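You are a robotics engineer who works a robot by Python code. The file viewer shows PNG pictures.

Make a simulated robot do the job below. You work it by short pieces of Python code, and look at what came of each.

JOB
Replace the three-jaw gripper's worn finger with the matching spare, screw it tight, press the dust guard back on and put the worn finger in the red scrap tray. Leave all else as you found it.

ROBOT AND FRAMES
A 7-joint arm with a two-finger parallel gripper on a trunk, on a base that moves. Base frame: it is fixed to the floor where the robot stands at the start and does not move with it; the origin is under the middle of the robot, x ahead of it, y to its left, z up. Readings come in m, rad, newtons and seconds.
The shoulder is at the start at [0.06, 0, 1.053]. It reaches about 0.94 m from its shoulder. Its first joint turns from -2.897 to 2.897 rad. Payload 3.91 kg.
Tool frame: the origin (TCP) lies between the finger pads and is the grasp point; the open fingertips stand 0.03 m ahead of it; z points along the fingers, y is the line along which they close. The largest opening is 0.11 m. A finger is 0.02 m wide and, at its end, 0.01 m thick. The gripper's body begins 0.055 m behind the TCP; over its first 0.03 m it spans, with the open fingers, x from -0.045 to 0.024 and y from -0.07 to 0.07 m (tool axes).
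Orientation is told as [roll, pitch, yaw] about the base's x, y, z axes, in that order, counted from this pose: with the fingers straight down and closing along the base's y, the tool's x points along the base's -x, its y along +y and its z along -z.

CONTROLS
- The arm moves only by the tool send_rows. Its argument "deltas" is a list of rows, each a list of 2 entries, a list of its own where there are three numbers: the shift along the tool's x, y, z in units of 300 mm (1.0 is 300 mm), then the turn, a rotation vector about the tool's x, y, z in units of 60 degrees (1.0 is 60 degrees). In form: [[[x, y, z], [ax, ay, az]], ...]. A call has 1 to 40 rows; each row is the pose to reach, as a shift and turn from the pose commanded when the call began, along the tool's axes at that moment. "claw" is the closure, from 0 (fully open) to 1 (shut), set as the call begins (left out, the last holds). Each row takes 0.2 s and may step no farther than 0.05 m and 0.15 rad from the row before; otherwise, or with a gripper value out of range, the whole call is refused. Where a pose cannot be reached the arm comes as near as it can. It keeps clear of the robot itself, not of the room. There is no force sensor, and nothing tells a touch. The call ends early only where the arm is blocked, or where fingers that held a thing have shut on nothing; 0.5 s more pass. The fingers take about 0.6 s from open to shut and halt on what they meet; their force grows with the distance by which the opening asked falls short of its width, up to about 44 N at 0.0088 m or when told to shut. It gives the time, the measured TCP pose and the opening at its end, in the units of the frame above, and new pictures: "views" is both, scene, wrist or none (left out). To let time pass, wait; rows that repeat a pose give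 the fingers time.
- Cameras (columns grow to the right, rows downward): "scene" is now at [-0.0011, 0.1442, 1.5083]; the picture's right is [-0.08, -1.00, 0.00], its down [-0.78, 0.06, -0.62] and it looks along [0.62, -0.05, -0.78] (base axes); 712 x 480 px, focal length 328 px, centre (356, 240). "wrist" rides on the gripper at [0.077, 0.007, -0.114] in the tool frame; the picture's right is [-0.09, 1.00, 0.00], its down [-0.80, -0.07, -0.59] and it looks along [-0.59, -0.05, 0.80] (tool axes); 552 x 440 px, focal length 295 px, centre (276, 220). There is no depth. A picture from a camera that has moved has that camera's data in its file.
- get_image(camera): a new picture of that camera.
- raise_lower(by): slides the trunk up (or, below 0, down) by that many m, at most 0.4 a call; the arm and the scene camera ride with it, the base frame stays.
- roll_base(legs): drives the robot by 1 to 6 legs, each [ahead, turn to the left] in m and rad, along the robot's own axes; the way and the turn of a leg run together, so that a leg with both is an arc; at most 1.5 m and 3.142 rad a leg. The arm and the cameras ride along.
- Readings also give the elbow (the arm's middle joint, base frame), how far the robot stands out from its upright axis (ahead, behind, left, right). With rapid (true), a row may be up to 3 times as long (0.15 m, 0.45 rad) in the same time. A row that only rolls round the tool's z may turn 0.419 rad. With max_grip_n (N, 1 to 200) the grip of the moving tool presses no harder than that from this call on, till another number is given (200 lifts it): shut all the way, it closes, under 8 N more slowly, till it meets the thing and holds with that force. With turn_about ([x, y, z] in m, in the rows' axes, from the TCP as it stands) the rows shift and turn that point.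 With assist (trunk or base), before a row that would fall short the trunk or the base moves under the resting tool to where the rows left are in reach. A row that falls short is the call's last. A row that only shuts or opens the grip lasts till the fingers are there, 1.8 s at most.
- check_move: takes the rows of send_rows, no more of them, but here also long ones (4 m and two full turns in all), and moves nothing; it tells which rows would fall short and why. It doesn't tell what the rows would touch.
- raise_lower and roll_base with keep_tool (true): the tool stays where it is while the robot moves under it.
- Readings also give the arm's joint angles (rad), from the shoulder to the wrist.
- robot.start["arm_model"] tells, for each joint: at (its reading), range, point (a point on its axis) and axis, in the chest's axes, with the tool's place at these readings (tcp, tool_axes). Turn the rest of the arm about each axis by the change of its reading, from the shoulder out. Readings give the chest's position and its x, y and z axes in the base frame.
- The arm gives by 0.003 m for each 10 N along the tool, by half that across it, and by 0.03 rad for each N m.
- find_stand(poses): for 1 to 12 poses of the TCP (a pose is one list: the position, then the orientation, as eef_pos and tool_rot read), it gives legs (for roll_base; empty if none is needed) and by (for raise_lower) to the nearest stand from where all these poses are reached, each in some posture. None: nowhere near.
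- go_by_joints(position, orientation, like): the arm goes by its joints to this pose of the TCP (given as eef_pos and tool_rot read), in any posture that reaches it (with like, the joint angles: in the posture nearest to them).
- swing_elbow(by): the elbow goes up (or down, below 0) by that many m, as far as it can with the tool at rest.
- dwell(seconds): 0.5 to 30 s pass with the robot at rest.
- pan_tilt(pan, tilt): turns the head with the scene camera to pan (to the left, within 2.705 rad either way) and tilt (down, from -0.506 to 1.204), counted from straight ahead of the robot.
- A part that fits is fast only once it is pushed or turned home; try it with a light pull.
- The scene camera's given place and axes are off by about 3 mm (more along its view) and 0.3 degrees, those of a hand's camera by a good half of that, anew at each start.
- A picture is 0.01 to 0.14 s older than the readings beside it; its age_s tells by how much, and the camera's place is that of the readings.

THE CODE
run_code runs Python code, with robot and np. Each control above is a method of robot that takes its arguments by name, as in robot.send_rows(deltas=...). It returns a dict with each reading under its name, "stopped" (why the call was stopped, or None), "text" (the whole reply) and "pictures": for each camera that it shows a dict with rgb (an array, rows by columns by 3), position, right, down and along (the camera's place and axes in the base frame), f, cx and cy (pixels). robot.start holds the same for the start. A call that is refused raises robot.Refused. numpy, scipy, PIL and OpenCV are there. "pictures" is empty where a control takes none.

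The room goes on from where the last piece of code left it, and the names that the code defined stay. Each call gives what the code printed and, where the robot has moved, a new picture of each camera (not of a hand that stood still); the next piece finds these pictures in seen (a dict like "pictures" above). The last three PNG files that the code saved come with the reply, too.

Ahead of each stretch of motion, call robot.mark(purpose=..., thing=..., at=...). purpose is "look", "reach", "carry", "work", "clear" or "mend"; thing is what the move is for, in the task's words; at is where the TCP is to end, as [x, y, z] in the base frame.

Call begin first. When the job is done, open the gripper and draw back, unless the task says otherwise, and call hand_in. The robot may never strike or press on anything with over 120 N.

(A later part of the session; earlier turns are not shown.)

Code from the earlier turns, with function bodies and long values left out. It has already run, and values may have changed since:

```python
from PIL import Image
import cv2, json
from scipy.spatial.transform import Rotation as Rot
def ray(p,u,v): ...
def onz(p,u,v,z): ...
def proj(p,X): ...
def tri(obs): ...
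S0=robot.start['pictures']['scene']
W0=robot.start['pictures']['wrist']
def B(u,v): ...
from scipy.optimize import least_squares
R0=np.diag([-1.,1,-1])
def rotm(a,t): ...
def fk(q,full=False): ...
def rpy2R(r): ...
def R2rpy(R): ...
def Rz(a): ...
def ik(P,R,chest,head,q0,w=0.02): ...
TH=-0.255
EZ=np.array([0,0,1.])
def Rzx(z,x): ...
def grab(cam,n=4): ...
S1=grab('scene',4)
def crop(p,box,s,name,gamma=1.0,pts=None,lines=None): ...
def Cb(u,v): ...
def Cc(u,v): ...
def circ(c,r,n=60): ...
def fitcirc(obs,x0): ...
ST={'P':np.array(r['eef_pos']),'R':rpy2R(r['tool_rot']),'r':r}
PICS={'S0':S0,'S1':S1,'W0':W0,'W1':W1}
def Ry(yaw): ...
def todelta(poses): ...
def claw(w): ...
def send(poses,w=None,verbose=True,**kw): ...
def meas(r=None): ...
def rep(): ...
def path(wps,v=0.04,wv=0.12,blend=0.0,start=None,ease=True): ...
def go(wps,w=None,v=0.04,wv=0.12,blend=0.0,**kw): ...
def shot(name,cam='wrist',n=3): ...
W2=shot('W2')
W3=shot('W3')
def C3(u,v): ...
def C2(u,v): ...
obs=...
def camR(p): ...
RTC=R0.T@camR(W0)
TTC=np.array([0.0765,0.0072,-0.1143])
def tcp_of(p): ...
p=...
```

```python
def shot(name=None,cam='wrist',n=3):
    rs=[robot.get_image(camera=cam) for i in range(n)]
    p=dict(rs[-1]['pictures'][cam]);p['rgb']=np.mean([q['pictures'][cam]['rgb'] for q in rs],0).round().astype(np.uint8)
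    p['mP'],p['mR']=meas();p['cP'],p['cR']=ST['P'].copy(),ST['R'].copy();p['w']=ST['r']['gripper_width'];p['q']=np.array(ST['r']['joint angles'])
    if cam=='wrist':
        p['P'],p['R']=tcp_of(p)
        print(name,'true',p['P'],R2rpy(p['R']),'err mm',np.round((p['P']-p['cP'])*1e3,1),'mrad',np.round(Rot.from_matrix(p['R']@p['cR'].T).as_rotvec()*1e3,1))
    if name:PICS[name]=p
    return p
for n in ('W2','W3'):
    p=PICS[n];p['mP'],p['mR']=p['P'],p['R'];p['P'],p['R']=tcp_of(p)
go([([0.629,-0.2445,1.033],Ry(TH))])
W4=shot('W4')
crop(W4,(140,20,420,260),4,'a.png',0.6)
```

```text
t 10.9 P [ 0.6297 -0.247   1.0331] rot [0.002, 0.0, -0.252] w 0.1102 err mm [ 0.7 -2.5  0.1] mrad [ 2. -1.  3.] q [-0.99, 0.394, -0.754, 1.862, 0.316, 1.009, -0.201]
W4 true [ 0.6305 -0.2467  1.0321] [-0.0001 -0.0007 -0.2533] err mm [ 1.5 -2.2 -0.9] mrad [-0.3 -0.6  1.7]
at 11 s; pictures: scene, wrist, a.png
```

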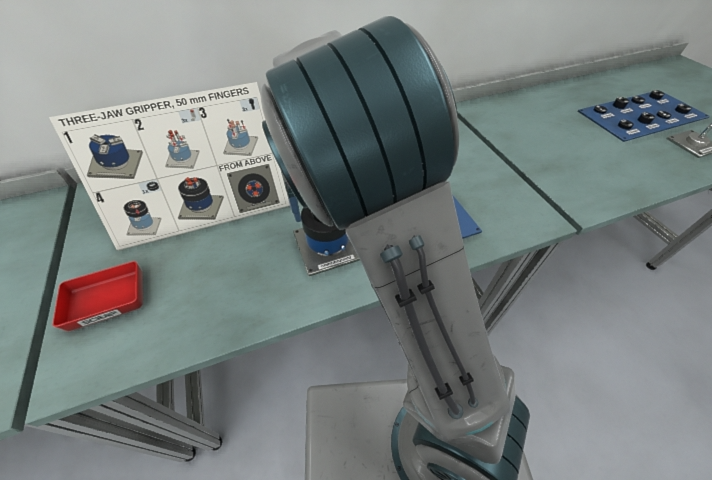

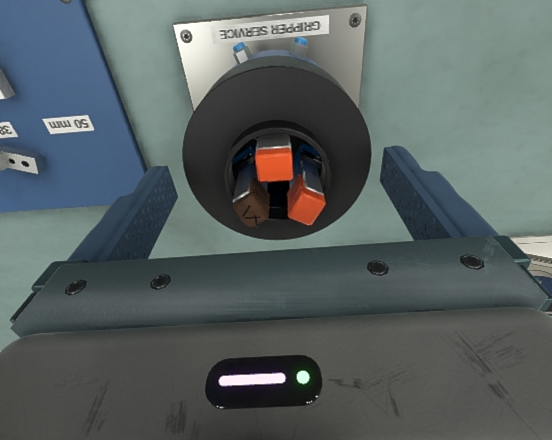

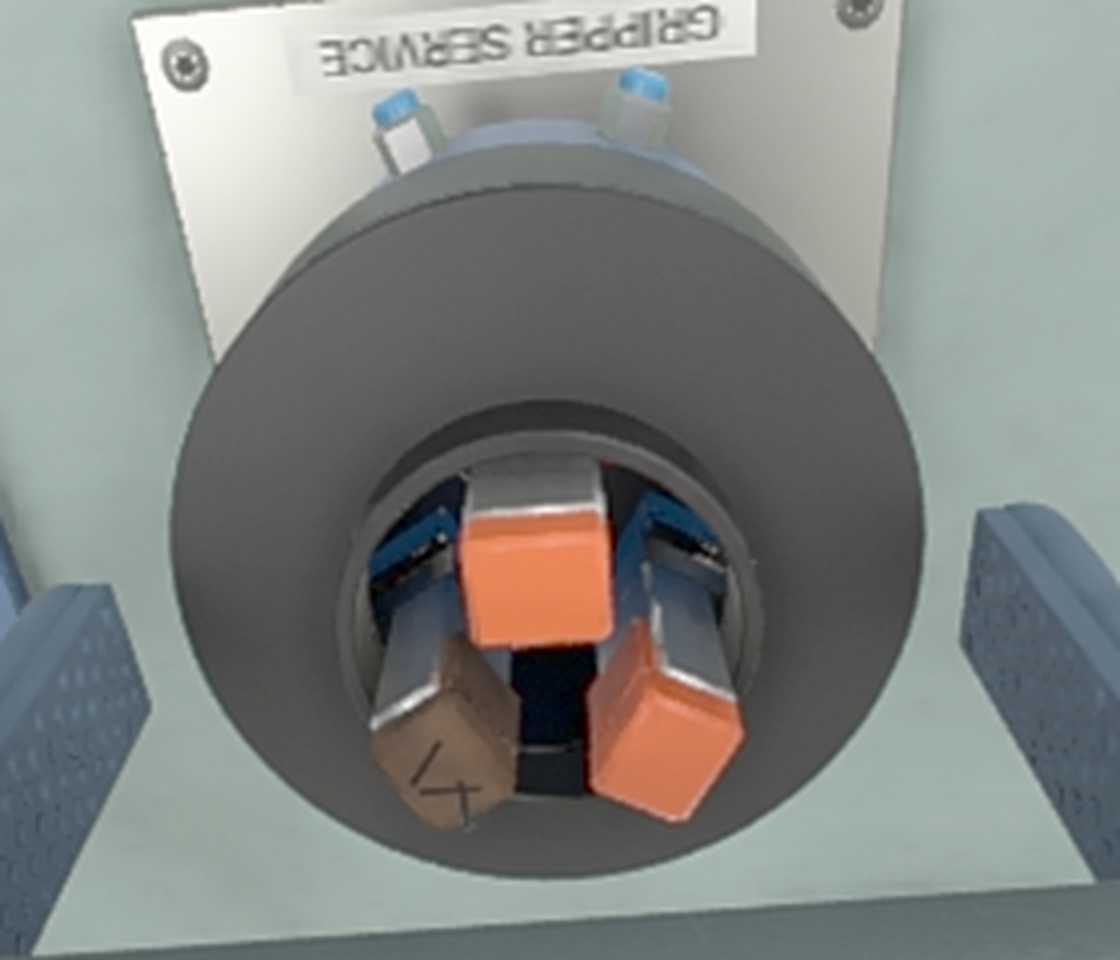

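```python
def C4(u,v):return 140+u/4,20+v/4
obs=[(W3,*C3(*q)) for q in [(200,500),(840,500),(520,818),(520,191),(300,272),(740,272),(292,722),(745,724)]]+[(W4,*C4(*q)) for q in [(170,535),(925,530),(545,879),(545,184),(300,272),(795,275)]]
x,res=fitcirc(obs,[0.62,-0.24,1,0.05]);print(x,res)
print(tri([(W3,*C3(198,108)),(W4,*C4(185,65))]))
print(tri([(W3,*C3(407,699)),(W4,*C4(411,785))]))
off=W4['R'].T@(x[:3]-W4['P']);print(off)
if abs(off[1]-0.001)<0.002:
    go([([0.629,-0.2445,0.992],Ry(TH))],v=0.02)
    send([(ST['P'],ST['R'])],w=0,max_grip_n=40)
    W5=shot('W5')
```

```text
[ 0.629  -0.2452  0.9975  0.0515] [ 0.0001  0.0001  0.0003 -0.0002  0.0005  0.0002 -0.0004  0.      0.
  0.0001 -0.0002  0.     -0.0002 -0.0005]
(array([ 0.5554, -0.2882,  0.8967]), [array([0.14, 0.21]), array([-0.19, -0.26])])
(array([ 0.6341, -0.2651,  1.0263]), [array([-0.13, -0.02]), array([0.15, 0.02])])
[0.0019 0.001  0.0345]
t 12.2 P [ 0.6281 -0.2459  0.9908] rot [0.002, 0.0, -0.254] w 0.1102 err mm [-0.9 -1.4 -1.2] mrad [ 2. -1.  1.] q [-0.955, 0.447, -0.712, 1.915, 0.365, 0.911, -0.239]
t 13.0 P [ 0.6283 -0.2454  0.9908] rot [0.002, 0.0, -0.254] w 0.1045 err mm [-0.7 -0.9 -1.2] mrad [ 2. -1.  1.] q [-0.955, 0.447, -0.71, 1.915, 0.365, 0.911, -0.239]
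W5 true [ 0.628  -0.2453  0.9913] [ 0.0006  0.0007 -0.2533] err mm [-1.  -0.8 -0.7] mrad [0.8 0.5 1.7]
at 13 s; pictures: scene, wrist
```

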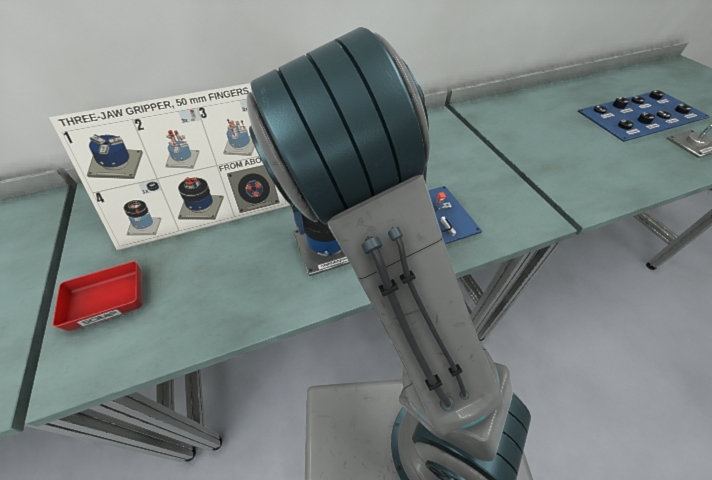

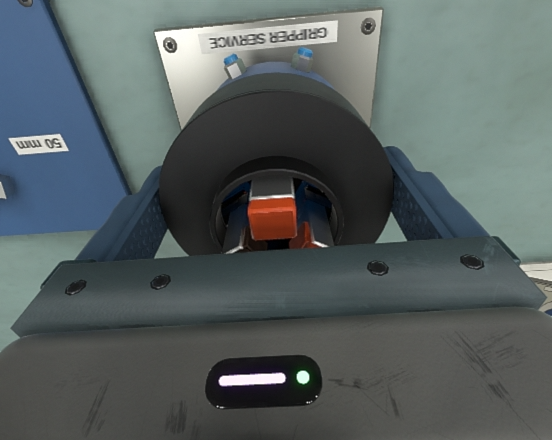

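```python
GUARD_CMD=(ST['P'].copy(),ST['R'].copy())
robot.mark(purpose="work",thing="dust guard",at=[0.629,-0.2445,1.075])
send([(np.array([0.629,-0.2445,0.992+d]),Ry(TH)) for d in (0.002,0.005,0.009,0.014,0.022,0.035,0.052,0.07,0.083)],max_grip_n=200)
W6=shot('W6')
```

```text
t 15.2 P [ 0.6275 -0.2461  1.0747] rot [0.002, 0.0, -0.257] w 0.1045 err mm [-1.5 -1.6 -0.3] mrad [ 2. -1. -2.] q [-1.016, 0.337, -0.78, 1.801, 0.264, 1.11, -0.157]
W6 true [ 0.6278 -0.2463  1.0743] [-0.0006  0.0007 -0.256 ] err mm [-1.2 -1.8 -0.7] mrad [-0.4  0.8 -1. ]
at 15 s; pictures: scene, wrist
```

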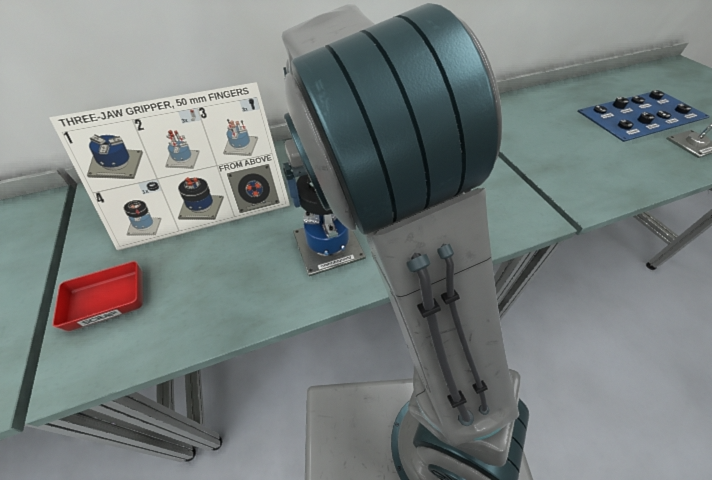

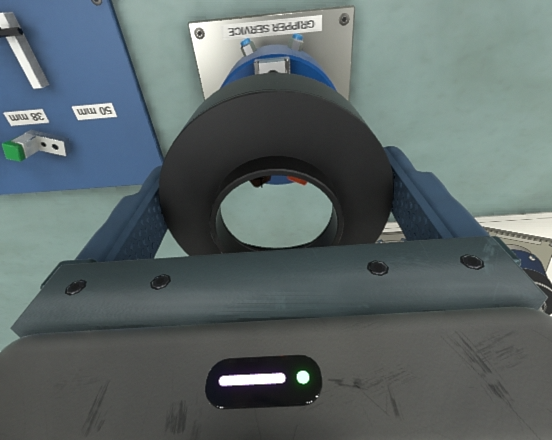

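```python
crop(W6,(180,0,380,120),6,'a.png',0.6)
def tray_(u,v):
    d=RTC@np.array([(u-276)/295.4,(v-220)/295.4,1]);return TTC.copy(),d/np.linalg.norm(d)
def tplane(u,v,k,val):
    o,d=tray_(u,v);return o+d*(val-o[k])/d[k]
print(W6['rgb'][68:95,270].mean(1))
for v in (74,90.5):print(tplane(270,v,0,0.0505))
for n,obs in [('mFL',[(S0,*B(501,453)),(S1,*Cc(331,675)),(W2,*C2(786,114))]),('mBL',[(S0,*B(457,241)),(S1,*Cc(92,256)),(W2,*C2(750,608))]),('mFR',[(S0,*B(981,517)),(S1,*Cc(1058,442)),(W2,99.5,65)])]:print(n,*tri(obs))
crop(W2,(340,10,480,130),8,'b.png',0.8)
```

```text
[158.6667 161.      86.3333  40.6667  46.3333  59.3333  59.6667  60.6667
  61.      61.3333  61.      59.6667  60.3333  60.      59.      58.
  58.6667  57.3333  56.6667  56.6667  56.3333  44.6667  52.      44.3333
  46.      49.3333  49.    ]
[0.0505 0.0022 0.0326]
[0.0505 0.0027 0.0015]
mFL [ 0.5045 -0.3562  0.8875] [array([-0.93, -0.5 ]), array([ 0.4 , -0.15]), array([-1.34, -1.52])]
mBL [ 0.6597 -0.3983  0.8887] [array([-0.77, -0.75]), array([ 0.4 , -0.28]), array([-1.06, -1.99])]
mFR [ 0.4475 -0.5747  0.8839] [array([-1.  ,  0.07]), array([ 0.63, -0.4 ]), array([-0.11, -0.33])]
at 15 s; pictures: a.png, b.png
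```

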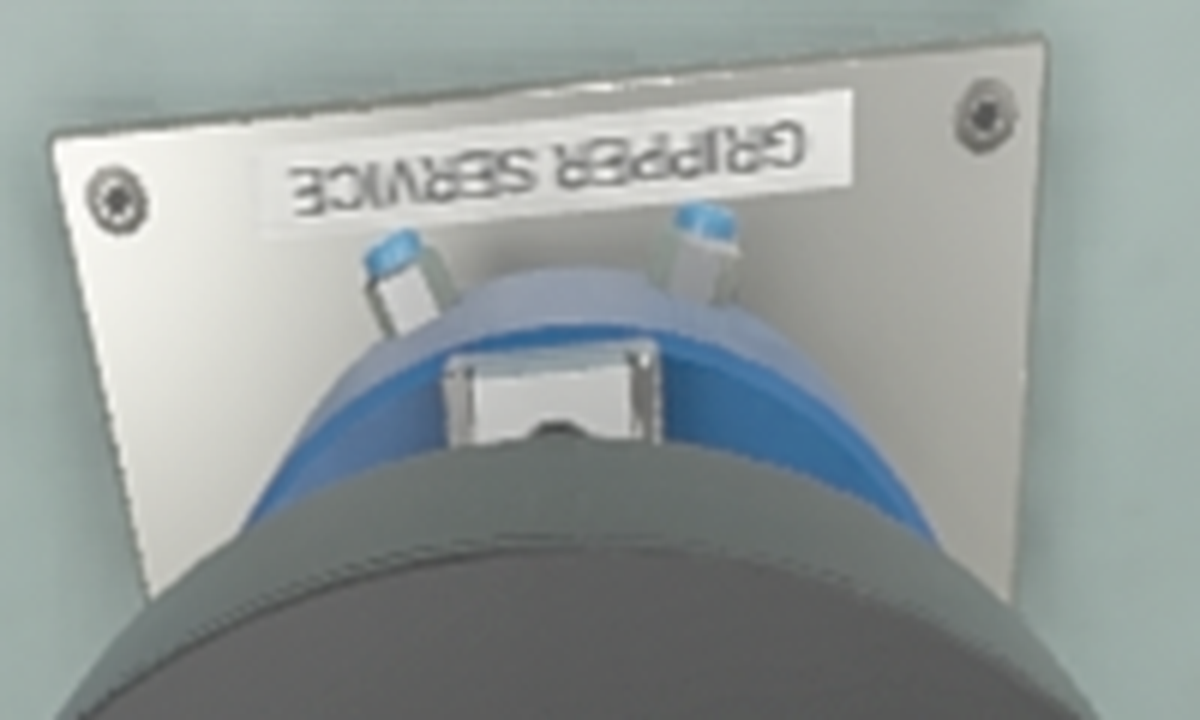

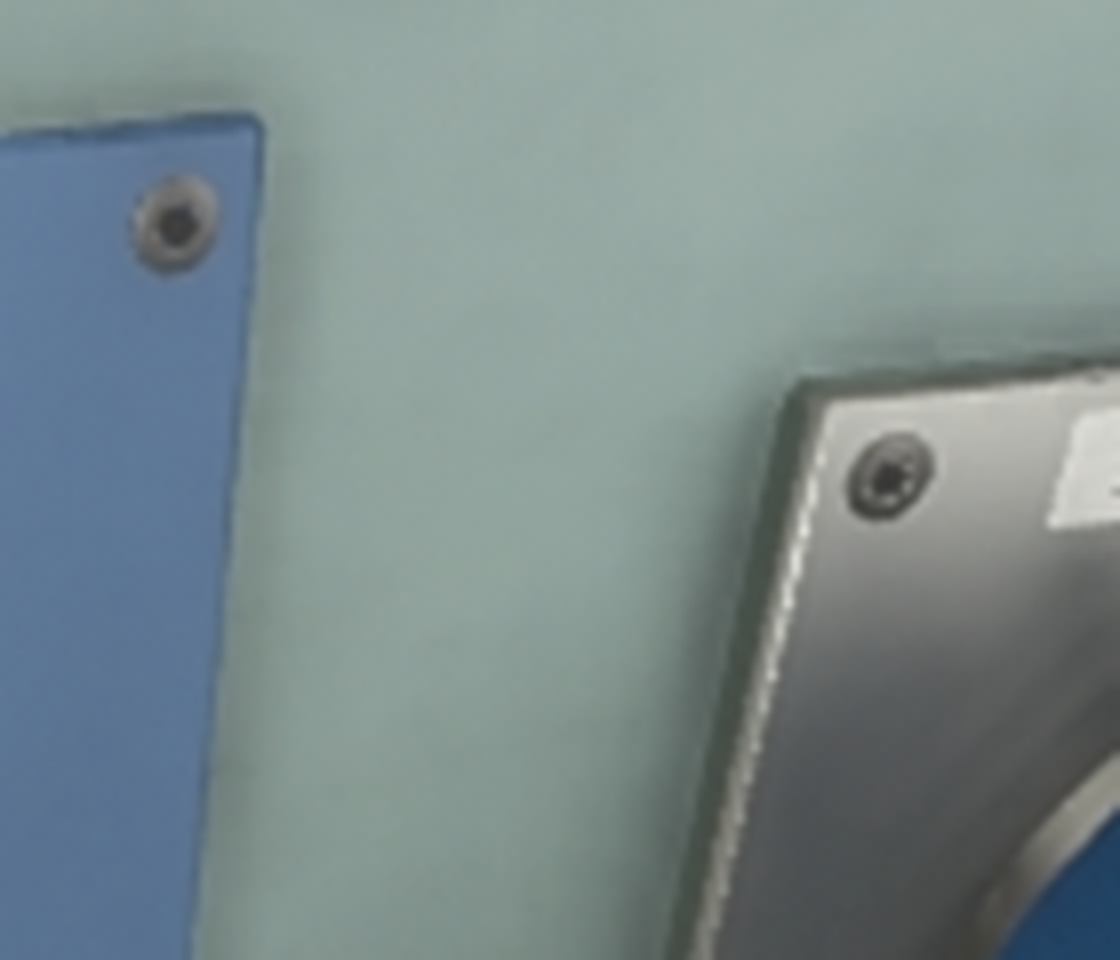

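```python
robot.mark(purpose="carry",thing="dust guard",at=[0.65,-0.05,0.915])
ps=path([([0.65,-0.05,1.06],Ry(TH)),([0.65,-0.05,0.93],Ry(TH))],blend=1.5)
ps+=[(np.array([0.65,-0.05,z]),Ry(TH)) for z in (0.922,0.917,0.914)]
send(ps)
W7=shot('W7');S2=shot('S2','scene')
crop(S2,(285,185,375,280),11,'b.png',0.7)
```

```text
t 18.2 P [ 0.6495 -0.0532  0.913 ] rot [0.0, 0.0, -0.257] w 0.1045 err mm [-0.5 -3.2 -1. ] mrad [ 0.  0. -2.] q [-1.229, 0.62, -0.569, 1.873, 0.461, 0.782, 0.106]
W7 true [ 0.6515 -0.0532  0.9144] [ 0.0005 -0.001  -0.2549] err mm [ 1.5 -3.2  0.4] mrad [ 0.3 -1.1  0.1]
at 18 s; pictures: scene, wrist, b.png
```

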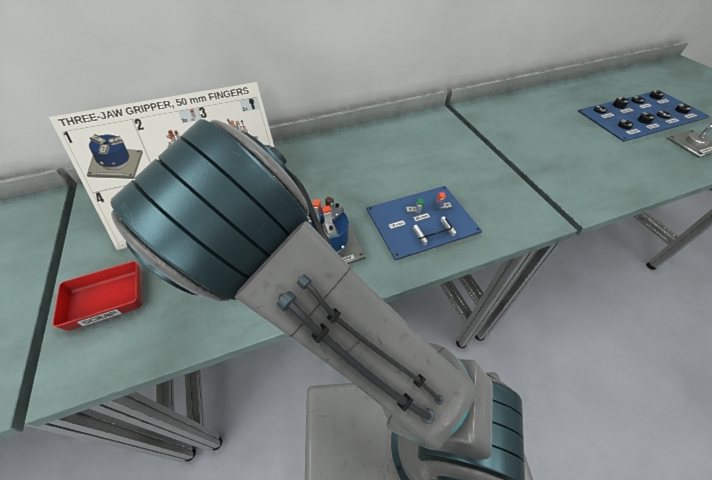

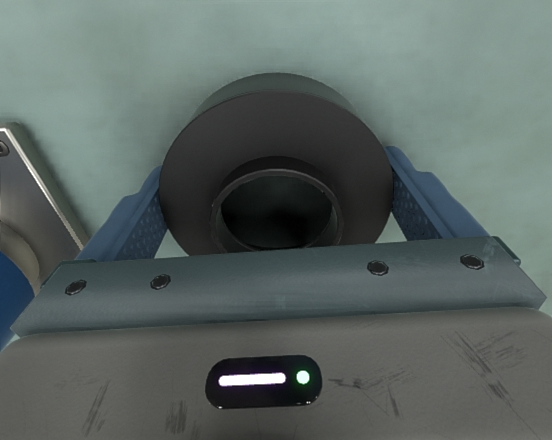

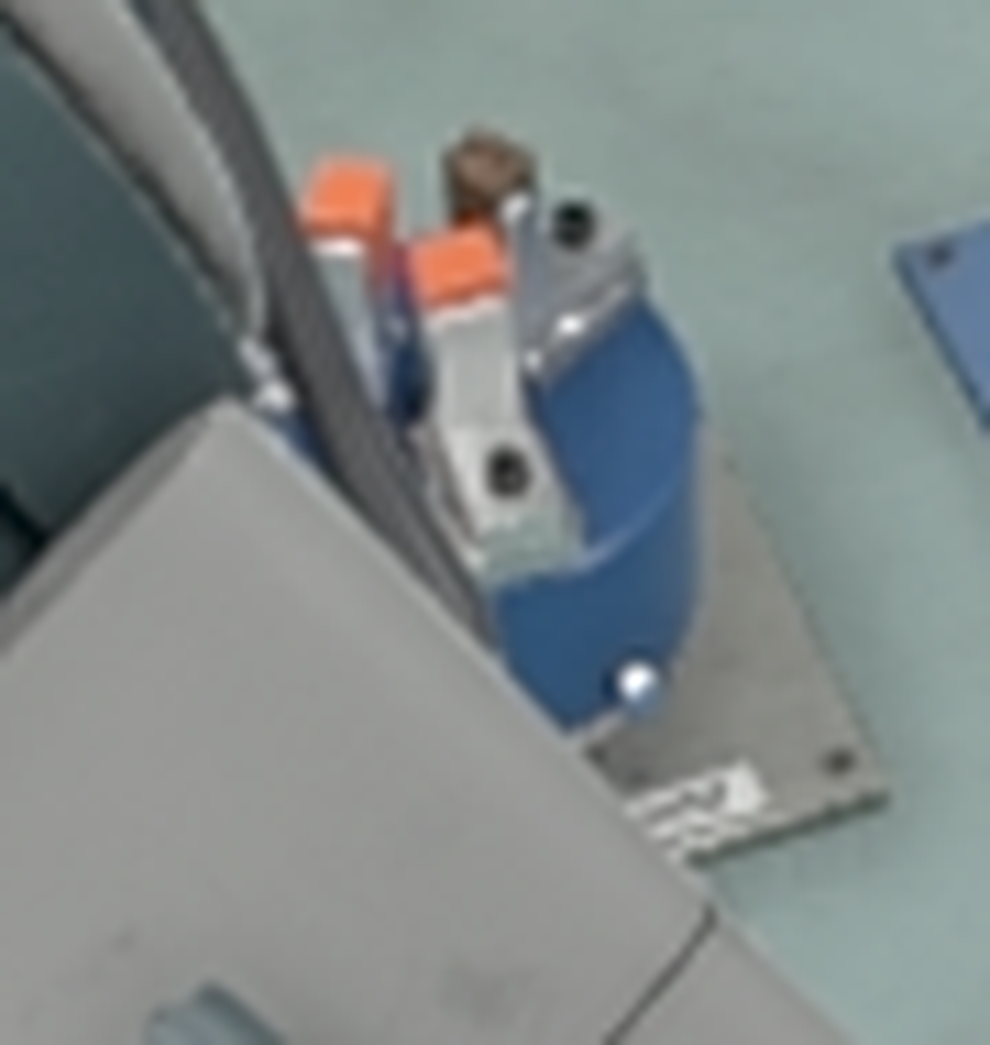

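```python
GUARD_PARK=(ST['P'].copy(),ST['R'].copy())
robot.mark(purpose="clear",thing="dust guard",at=[0.65,-0.05,1.05])
send([(ST['P'],ST['R'])],w=0.11)
W8=shot('W8')
robot.mark(purpose="reach",thing="hex key",at=[0.49,-0.47,0.92])
go([([0.65,-0.05,1.07],Ry(TH)),([0.655,-0.262,1.06],Ry(TH))],blend=1.2)
W9=shot('W9')
crop(W9,(190,0,420,190),5,'a.png',0.7)
```

```text
t 18.7 P [ 0.6496 -0.0531  0.9128] rot [0.0, 0.0, -0.257] w 0.11 err mm [-0.4 -3.1 -1.2] mrad [ 0.  0. -2.] q [-1.229, 0.621, -0.569, 1.873, 0.463, 0.782, 0.106]
W8 true [ 0.6517 -0.053   0.9142] [ 0.0003 -0.0009 -0.2548] err mm [ 1.7 -3.   0.2] mrad [ 0.1 -0.9  0.2]
t 21.7 P [ 0.6551 -0.2648  1.0615] rot [0.0, 0.0, -0.257] w 0.11 err mm [ 0.1 -2.8  1.5] mrad [ 0.  0. -2.] q [-0.923, 0.433, -0.742, 1.717, 0.321, 1.117, -0.22]
W9 true [ 0.6558 -0.2653  1.0607] [-0.0007  0.0016 -0.2548] err mm [ 0.8 -3.3  0.7] mrad [-0.2  1.7  0.2]
at 22 s; pictures: scene, wrist, a.png
```

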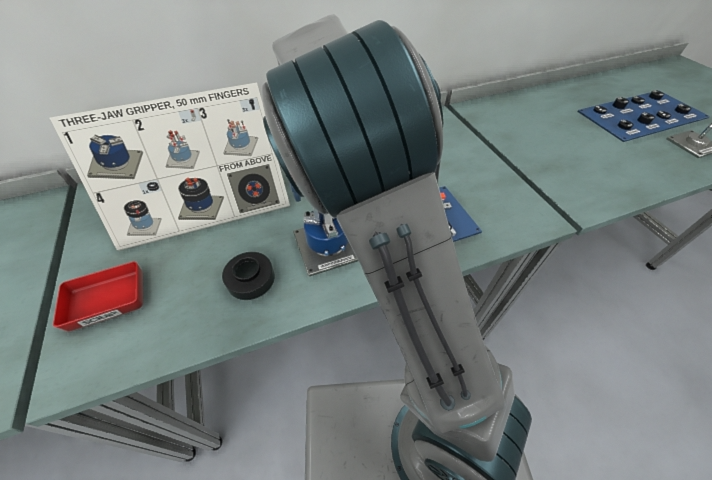

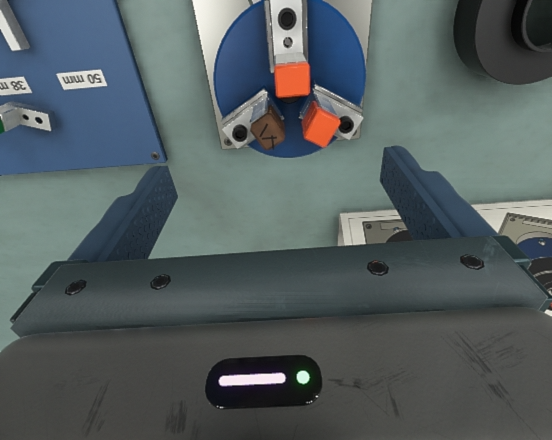

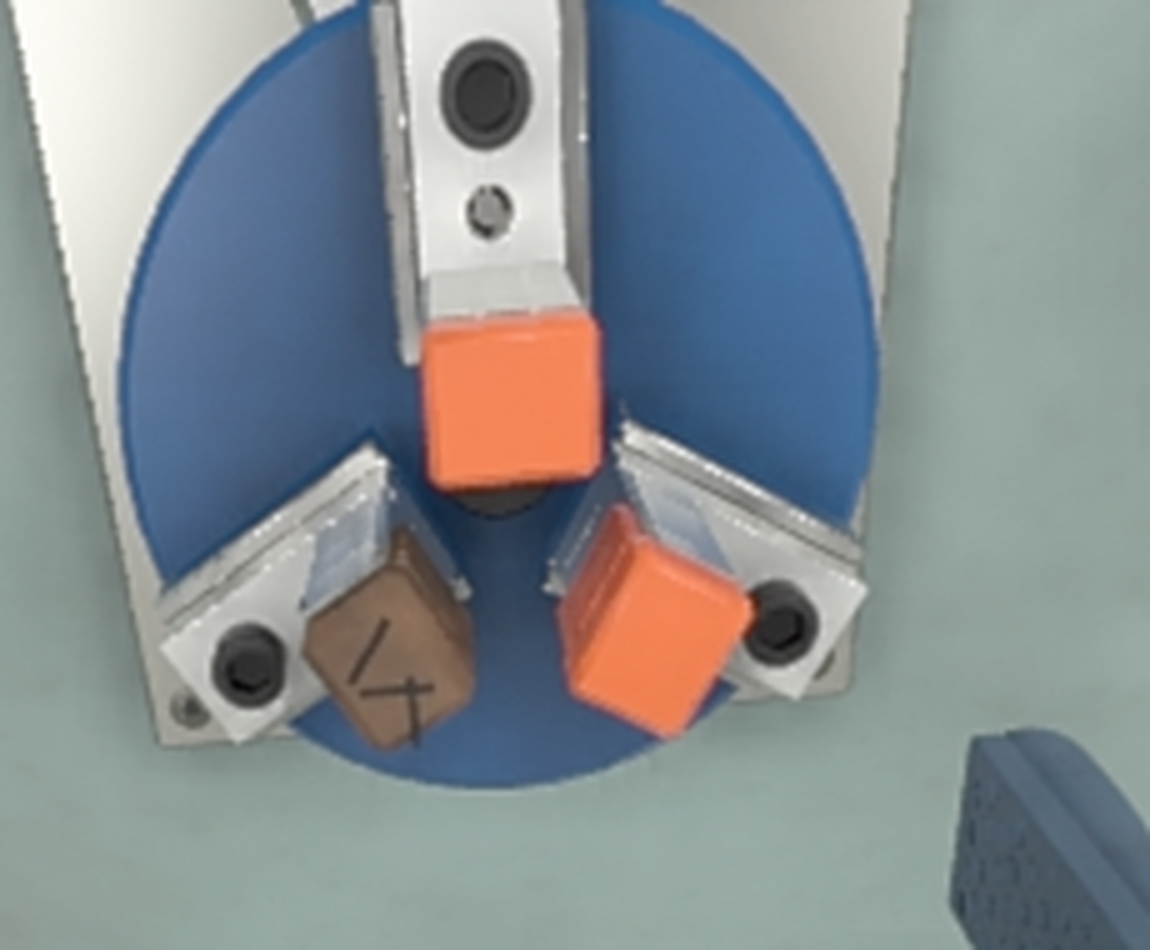

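```python
W9=shot('W9',n=8)
def ortho(p,c,half,px,ex=None,ey=None):
    ex=np.array([1.,0,0]) if ex is None else ex;ey=np.array([0,1.,0]) if ey is None else ey
    g=(np.arange(px)+0.5)/px*2*half-half
    X=np.array(c)+g[None,:,None]*ex-g[:,None,None]*ey
    uv=(proj(p,X)-0.5).astype(np.float32)
    return cv2.remap(p['rgb'],uv[...,0],uv[...,1],cv2.INTER_CUBIC)
def stretch(a,lo,hi):return np.clip((a.astype(float)-lo)/(hi-lo)*255,0,255).astype(np.uint8)
def C9(u,v):return 190+u/5,v/5
print(tri([(W9,*C9(486,94)),(S2,*Cb(508,470))]),tri([(W9,*C9(249,667)),(S2,*Cb(573,221))]))
for z in (0.975,0.98,0.985):
    X=np.array([onz(W9,*C9(*q),z) for q in [(486,95),(249,668),(781,626)]]);print(X,X.mean(0),np.linalg.norm(X-X.mean(0),axis=1))
X=np.array([onz(W9,*C9(*q),0.98) for q in [(486,95),(249,668),(781,626)]])
Image.fromarray(np.hstack([stretch(ortho(W9,x,0.008,400),0,80) for x in X])).save('a.png')
```

```text
W9 true [ 0.6558 -0.2653  1.0607] [-0.0007  0.0016 -0.2548] err mm [ 0.8 -3.3  0.7] mrad [-0.2  1.7  0.2]
(array([ 0.5923, -0.236 ,  0.9845]), [array([-0.28, -0.13]), array([-0.09,  0.01])]) (array([ 0.6422, -0.2854,  0.9817]), [array([0.48, 0.02]), array([ 0.13, -0.02])])
[[ 0.5929 -0.2358  0.975 ]
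 [ 0.6442 -0.2874  0.975 ]
 [ 0.6631 -0.2168  0.975 ]] [ 0.6334 -0.2466  0.975 ] [0.0419 0.0421 0.0421]
[[ 0.5927 -0.2358  0.98  ]
 [ 0.6426 -0.2862  0.98  ]
 [ 0.6612 -0.2174  0.98  ]] [ 0.6322 -0.2465  0.98  ] [0.0409 0.0411 0.0411]
[[ 0.5924 -0.2359  0.985 ]
 [ 0.6411 -0.2849  0.985 ]
 [ 0.6592 -0.2179  0.985 ]] [ 0.6309 -0.2463  0.985 ] [0.0398 0.04   0.04  ]
at 22 s; pictures: a.png
```

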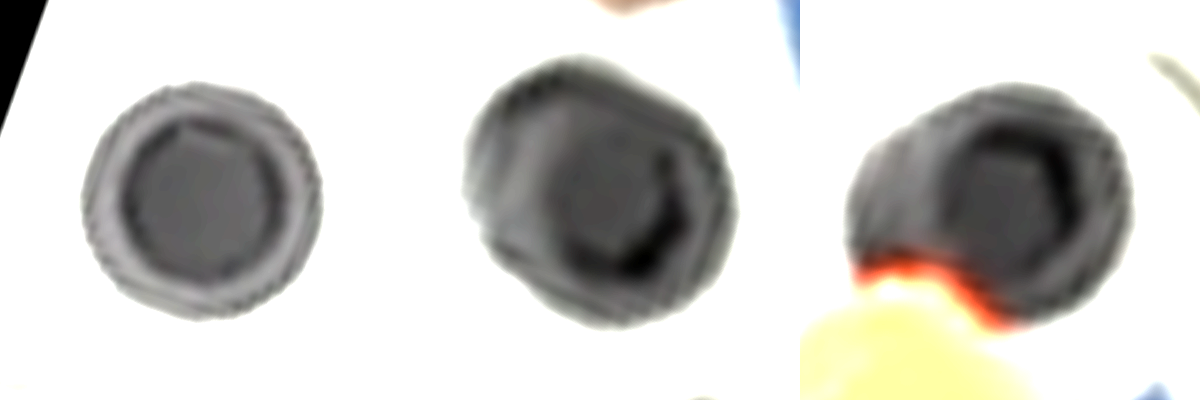

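```python
PSI=TH+np.radians(120)
ER=np.array([np.cos(PSI-np.pi),np.sin(PSI-np.pi),0]);ET=np.cross(EZ,ER)
for uv in [(384.5,147.5),(397,146),(408,151),(421,169),(432,171),(441,174),(465,203),(497,235)]:print(tplane(*uv,0,0.01))
robot.mark(purpose="reach",thing="worn finger's screw",at=[0.642,-0.2855,1.008])
go([([0.642,-0.284,1.068],Ry(PSI-0.15)),([0.642,-0.283,1.03],Ry(PSI))],w=0.028,blend=0.8,wv=0.14)
W10=shot('W10',n=6)
crop(W10,(190,70,370,250),6,'a.png',0.7)
```

```text
[0.01   0.0586 0.0334]
[0.01   0.0653 0.034 ]
[0.01   0.0684 0.0268]
[0.01   0.0672 0.007 ]
[0.01   0.071  0.0044]
[0.01   0.0735 0.0011]
[ 0.01    0.0722 -0.0217]
[ 0.01    0.0728 -0.0406]
t 25.6 P [ 0.6404 -0.2841  1.0282] rot [0.003, 0.0, 1.836] w 0.0281 err mm [-1.6 -1.1 -1.8] mrad [-1.  3. -3.] q [-0.576, 0.379, -0.332, 1.792, 0.141, 0.998, -2.203]
W10 true [ 0.6435 -0.285   1.0278] [0.0032 0.0002 1.8342] err mm [ 1.5 -2.  -2.2] mrad [-1.   3.  -5.2]
at 26 s; pictures: scene, wrist, a.png
```

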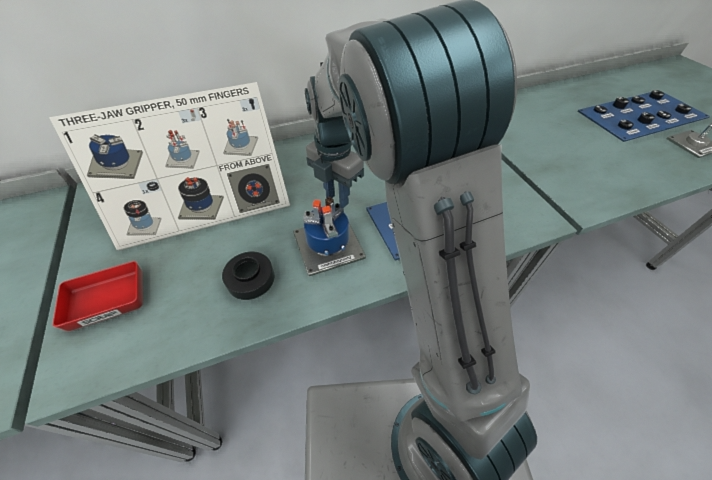

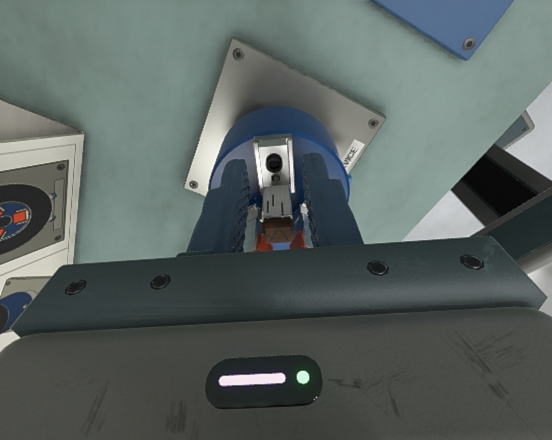

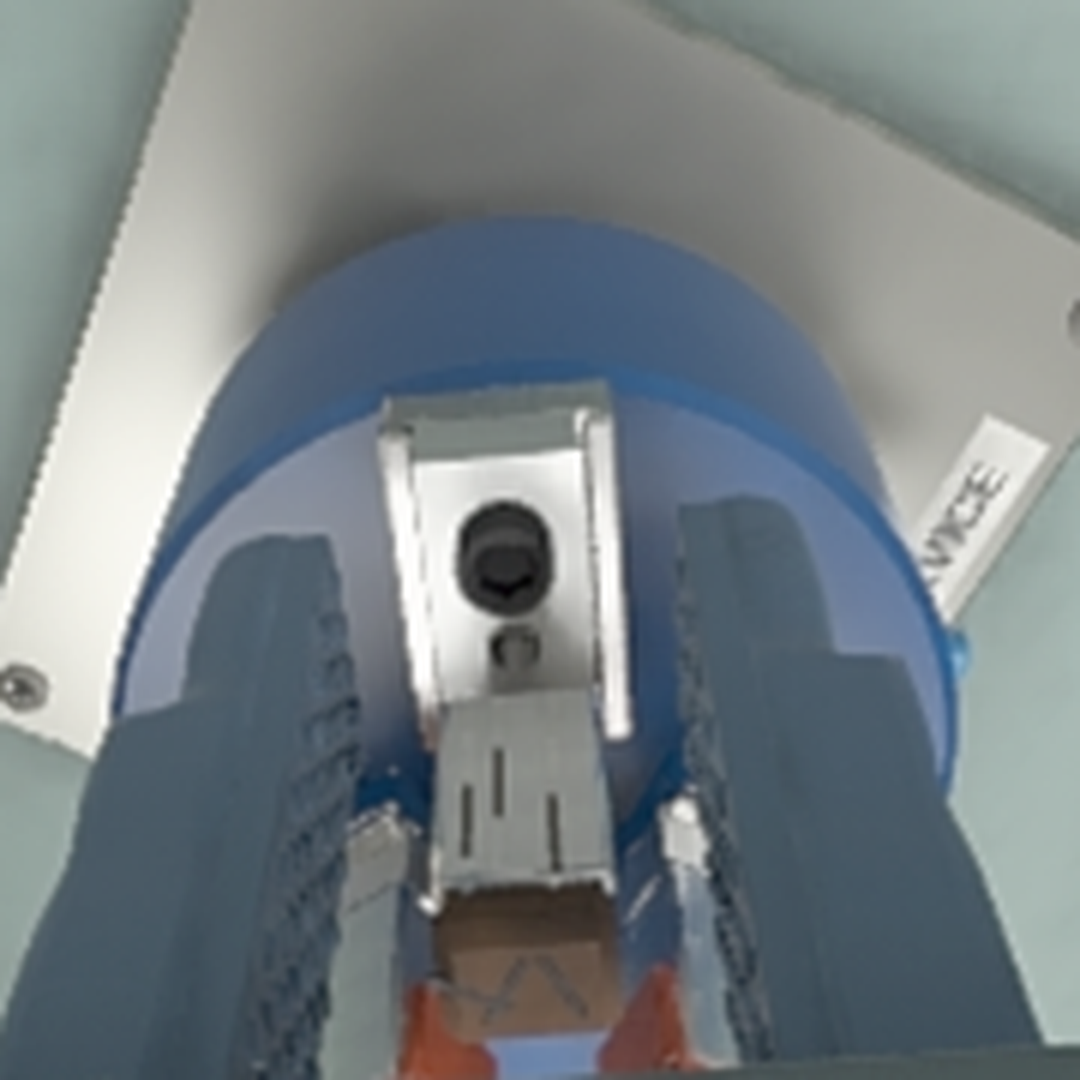

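```python
from scipy import ndimage as ndi
from scipy.optimize import minimize
LM={'pFL':[0.584,-0.170,0.892],'pFR':[0.5545,-0.289,0.892],'pBL':[0.704,-0.202,0.892],'pBR':[0.673,-0.321,0.892],
    'mFL':[0.5045,-0.3562,0.887],'mBL':[0.66,-0.3985,0.887],'mFR':[0.4465,-0.573,0.887],'mBR':[0.602,-0.615,0.887]}
LM={k:np.array(v) for k,v in LM.items()}
def findscrew(p,X,half=0.010,px=100):
    a=ortho(p,X,half,px).astype(float).mean(2);s=2*half/px
    g=(np.arange(41)-20)*s;rr=np.hypot(*np.meshgrid(g,g))
    k=np.where(rr<0.0016,-1./(rr<0.0016).sum(),0)+np.where((rr>0.0022)&(rr<0.0034),1./((rr>0.0022)&(rr<0.0034)).sum(),0)
    la=np.log(a+10)
    c=ndi.gaussian_filter(ndi.correlate(np.minimum(la,np.log(130)),k),1.5);c[:20]=c[-20:]=-9;c[:,:20]=c[:,-20:]=-9
    i,j=np.unravel_index(c.argmax(),c.shape)
    yy,xx=np.mgrid[:px,:px]
    for it in range(4):
        r_=np.hypot(yy-i,xx-j)*s;thr=(np.median(a[(r_>0.0024)&(r_<0.0032)])*0.6+a[r_<0.001].mean()*0.4)
        w=np.clip((thr-a)/6,0,1)*(r_<0.0027)
        if w.sum()<1:return None,0,a
        i,j=(w*yy).sum()/w.sum(),(w*xx).sum()/w.sum()
    Y=X+np.array([(j+0.5)*s-half,-((i+0.5)*s-half),0])
    return proj(p,Y),c.max(),a
OBS={}
def detect(names,out='a.png'):
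    tiles=[]
    for n in names:
        p=PICS[n]
        for k,X in LM.items():
            if k[0] not in 'pm' or (X-p['position'])@p['along']<0.02:continue
            uv=proj(p,X)
            if not(5<uv[0]<547 and 5<uv[1]<262-uv[0]*0.055):continue
            q,sc,a=findscrew(p,X)
            if q is None or sc<0.22:continue
            OBS[(n,k)]=q
            t=cv2.warpAffine(p['rgb'],np.array([[6,0,72-6*(q[0]-0.5)],[0,6,72-6*(q[1]-0.5)]]),(144,144),flags=cv2.INTER_CUBIC)
            cv2.circle(t,(72,72),2,(255,255,0),-1);cv2.putText(t,f'{n} {k} {sc:.2f}',(2,12),0,0.42,(255,0,0));tiles.append(t)
    while len(tiles)%7 or not tiles:tiles.append(np.zeros((144,144,3),np.uint8))
    if out:Image.fromarray(np.vstack([np.hstack(tiles[i:i+7]) for i in range(0,len(tiles),7)])).save(out)
detect(['W2','W3','W4','W5','W6','W9','W10'])
```

```text
at 26 s; pictures: a.png
```

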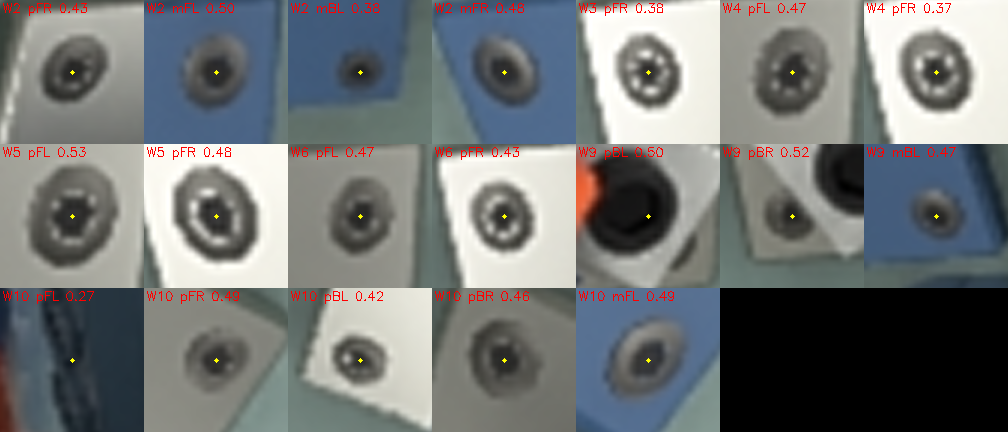

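```python
OBS.pop(('W9','pBL'));OBS.pop(('W10','pFL'))
def C10(u,v):return 190+u/6,70+v/6
OBS[('W3','pFL')]=np.array(C3(793,50))
OBS[('W9','scr')]=np.array(C9(249,668));OBS[('W10','scr')]=np.array(C10(505,571));LM['scr']=np.array([0.642,-0.2855,0.983])
OBS[('W3','crk')]=np.array(C3(407,699));OBS[('W4','crk')]=np.array(C4(411,785));OBS[('W9','crk')]=np.array(C9(350,683));OBS[('W10','crk')]=np.array(C10(551,957));LM['crk']=np.array([0.634,-0.265,1.02])
def mkcam(P,R,he,rgb=None):
    Rc=R@Rot.from_rotvec(he[3:6]).as_matrix()@RTC
    return dict(position=P+R@(TTC+he[:3]),right=Rc[:,0],down=Rc[:,1],along=Rc[:,2],f=295.4*(1+he[6]),cx=276.,cy=220.,rgb=rgb,P=P,R=R)
CAM={};HE=np.zeros(7)
def BA(verbose=True,fs=0.002):
    global HE
    vs=sorted({n for n,k in OBS},key=lambda s:int(s[1:]));ks=[k for k in LM if any(kk==k for n,kk in OBS)]
    x0=np.r_[HE,np.zeros(6*len(vs)),np.concatenate([LM[k] for k in ks])]
    def un(x):
        he=x[:7];cams={}
        for i,n in enumerate(vs):
            d=x[7+6*i:13+6*i];p=PICS[n];cams[n]=mkcam(p['P']+d[:3],Rot.from_rotvec(d[3:]).as_matrix()@p['R'],he,p['rgb'])
        return he,cams,dict(zip(ks,x[7+6*len(vs):].reshape(-1,3)))
    dm={n:np.r_[PICS[n]['mP']-PICS[n]['P'],Rot.from_matrix(PICS[n]['mR']@PICS[n]['R'].T).as_rotvec()] for n in vs}
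    sg=np.r_[[0.0009]*3,[0.0015]*3]
    def f(x):
        he,cams,L=un(x);res=[(proj(cams[n],L[k])-q)/(0.2 if k[0] in 'pm' else 0.35) for (n,k),q in OBS.items()]
        res+=[he[:3]/0.002,he[3:6]/0.003,he[6:]/fs]
        for i,n in enumerate(vs):
            d=x[7+6*i:13+6*i];res+=[d/sg,(d-dm[n])/sg]
        for g in 'pm':
            z=np.array([L[k][2] for k in ks if k[0]==g]);res.append((z-z.mean())/0.0001)
        res.append((L['pFL']+L['pBR']-L['pFR']-L['pBL'])[:2]/0.0001);res.append((np.cross(EZ,L['pBR']-L['pFR'])-(L['pFL']-L['pFR']))[:2]/0.0002)
        return np.concatenate(res)
    s=least_squares(f,x0,x_scale=0.001,loss='soft_l1',f_scale=2.5)
    he,cams,L=un(s.x);HE=he;CAM.update(cams);LM.update({k:v.copy() for k,v in L.items()})
    sd=np.sqrt(np.diag(np.linalg.pinv(s.jac.T@s.jac)))
    if verbose:
        print('he',he*1e3,'sd',sd[:7]*1e3)
        for i,n in enumerate(vs):print(n,'-cam',np.round((cams[n]['P']-PICS[n]['P'])*1e3,1),'-eef',np.round((cams[n]['P']-PICS[n]['mP'])*1e3,1),'-cmd',np.round((cams[n]['P']-PICS[n]['cP'])*1e3,1),np.round(s.x[10+6*i:13+6*i]*1e3,1))
        for k in ks:print(k,L[k])
    print('big',{(n,k):np.round(proj(cams[n],L[k])-q,2) for (n,k),q in OBS.items() if np.linalg.norm(proj(cams[n],L[k])-q)>0.45})
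BA()
```

```text
he [-2.4994 -1.1778 -0.0099 -4.175  -1.6371 -0.2115  0.6307] sd [0.7506 0.5603 2.     1.2076 1.9081 2.2727 1.9023]
W2 -cam [-0.4 -0.5 -0.1] -eef [-0.   0.3 -0.6] -cmd [ 0.1 -1.5 -0.8] [-0.4  0.4  0.1]
W3 -cam [-0.8 -0.2 -0.3] -eef [0.1 0.6 0.1] -cmd [ 2.1 -1.8 -0.2] [ 1.4 -0.8 -0.6]
W4 -cam [-0.9  0.1 -0.2] -eef [-0.   0.4 -1.3] -cmd [ 0.7 -2.1 -1.2] [1.  0.3 0.8]
W5 -cam [ 0.6 -0.3 -0.1] -eef [ 0.3 -0.2  0.5] -cmd [-0.4 -1.1 -0.7] [ 0.5 -0.6 -0.4]
W6 -cam [ 0.4 -0.6  0.8] -eef [ 0.7 -0.8  0.4] -cmd [-0.8 -2.4  0.1] [ 0.7 -0.8  0.7]
W9 -cam [-0.3  0.7  0. ] -eef [ 0.4  0.2 -0.8] -cmd [ 0.5 -2.6  0.7] [ 0.4 -1.1 -0.8]
W10 -cam [-1.6  0.6  1. ] -eef [ 1.5 -0.3  0.5] -cmd [-0.1 -1.4 -1.3] [0.1 0.3 0.6]
pFL [ 0.5891 -0.1717  0.8926]
pFR [ 0.5577 -0.2897  0.8926]
pBL [ 0.7072 -0.2032  0.8926]
pBR [ 0.6757 -0.3212  0.8926]
mFL [ 0.5082 -0.3573  0.8909]
mBL [ 0.6648 -0.3994  0.8909]
mFR [ 0.4507 -0.5722  0.8909]
scr [ 0.6423 -0.284   0.9901]
crk [ 0.6359 -0.2665  1.0258]
big {('W9', 'scr'): array([0.4 , 0.32]), ('W10', 'scr'): array([ 0.45, -0.15]), ('W10', 'crk'): array([-0.46,  0.16])}
at 26 s; pictures: none, as the robot has not moved
```

```python
def tcam(rgb=None):return mkcam(np.zeros(3),np.eye(3),HE,rgb)
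def tplane(u,v,k,val):
    o,d=ray(tcam(),u,v);return o+d*(val-o[k])/d[k]
A=[C4(108,584),C4(151,706),C4(977,511),C4(961,640)];Bq=[C10(329,537),C10(359,716),C10(678,506),C10(679,690)]
for a,b in zip(A,Bq):
    pa,pb=tplane(*a,2,0.03),tplane(*b,2,0.03);print(pa,pb,pa-pb)
print((0.1102-0.0281)/2)
ims=[]
for p,box in [(W9,(140,140,200,215)),(W9,(365,130,425,205)),(W10,(210,140,335,215))]:
    crop(p,box,6,'t.png',0.6);ims.append(np.array(Image.open('t.png')))
import os;os.remove('t.png')
Image.fromarray(np.hstack(ims)).save('a.png')
crop(W10,(250,130,300,195),16,'b.png',0.5)
```

```text
[ 0.0085 -0.0576  0.03  ] [ 0.0085 -0.0156  0.03  ] [ 0.    -0.042  0.   ]
[-0.0107 -0.0574  0.03  ] [-0.0098 -0.0156  0.03  ] [-0.001  -0.0418  0.    ]
[0.0085 0.0569 0.03  ] [0.0086 0.015  0.03  ] [-0.0001  0.0418 -0.    ]
[-0.0104  0.0571  0.03  ] [-0.0097  0.0145  0.03  ] [-0.0007  0.0426  0.    ]
0.04105
at 26 s; pictures: a.png, b.png
```

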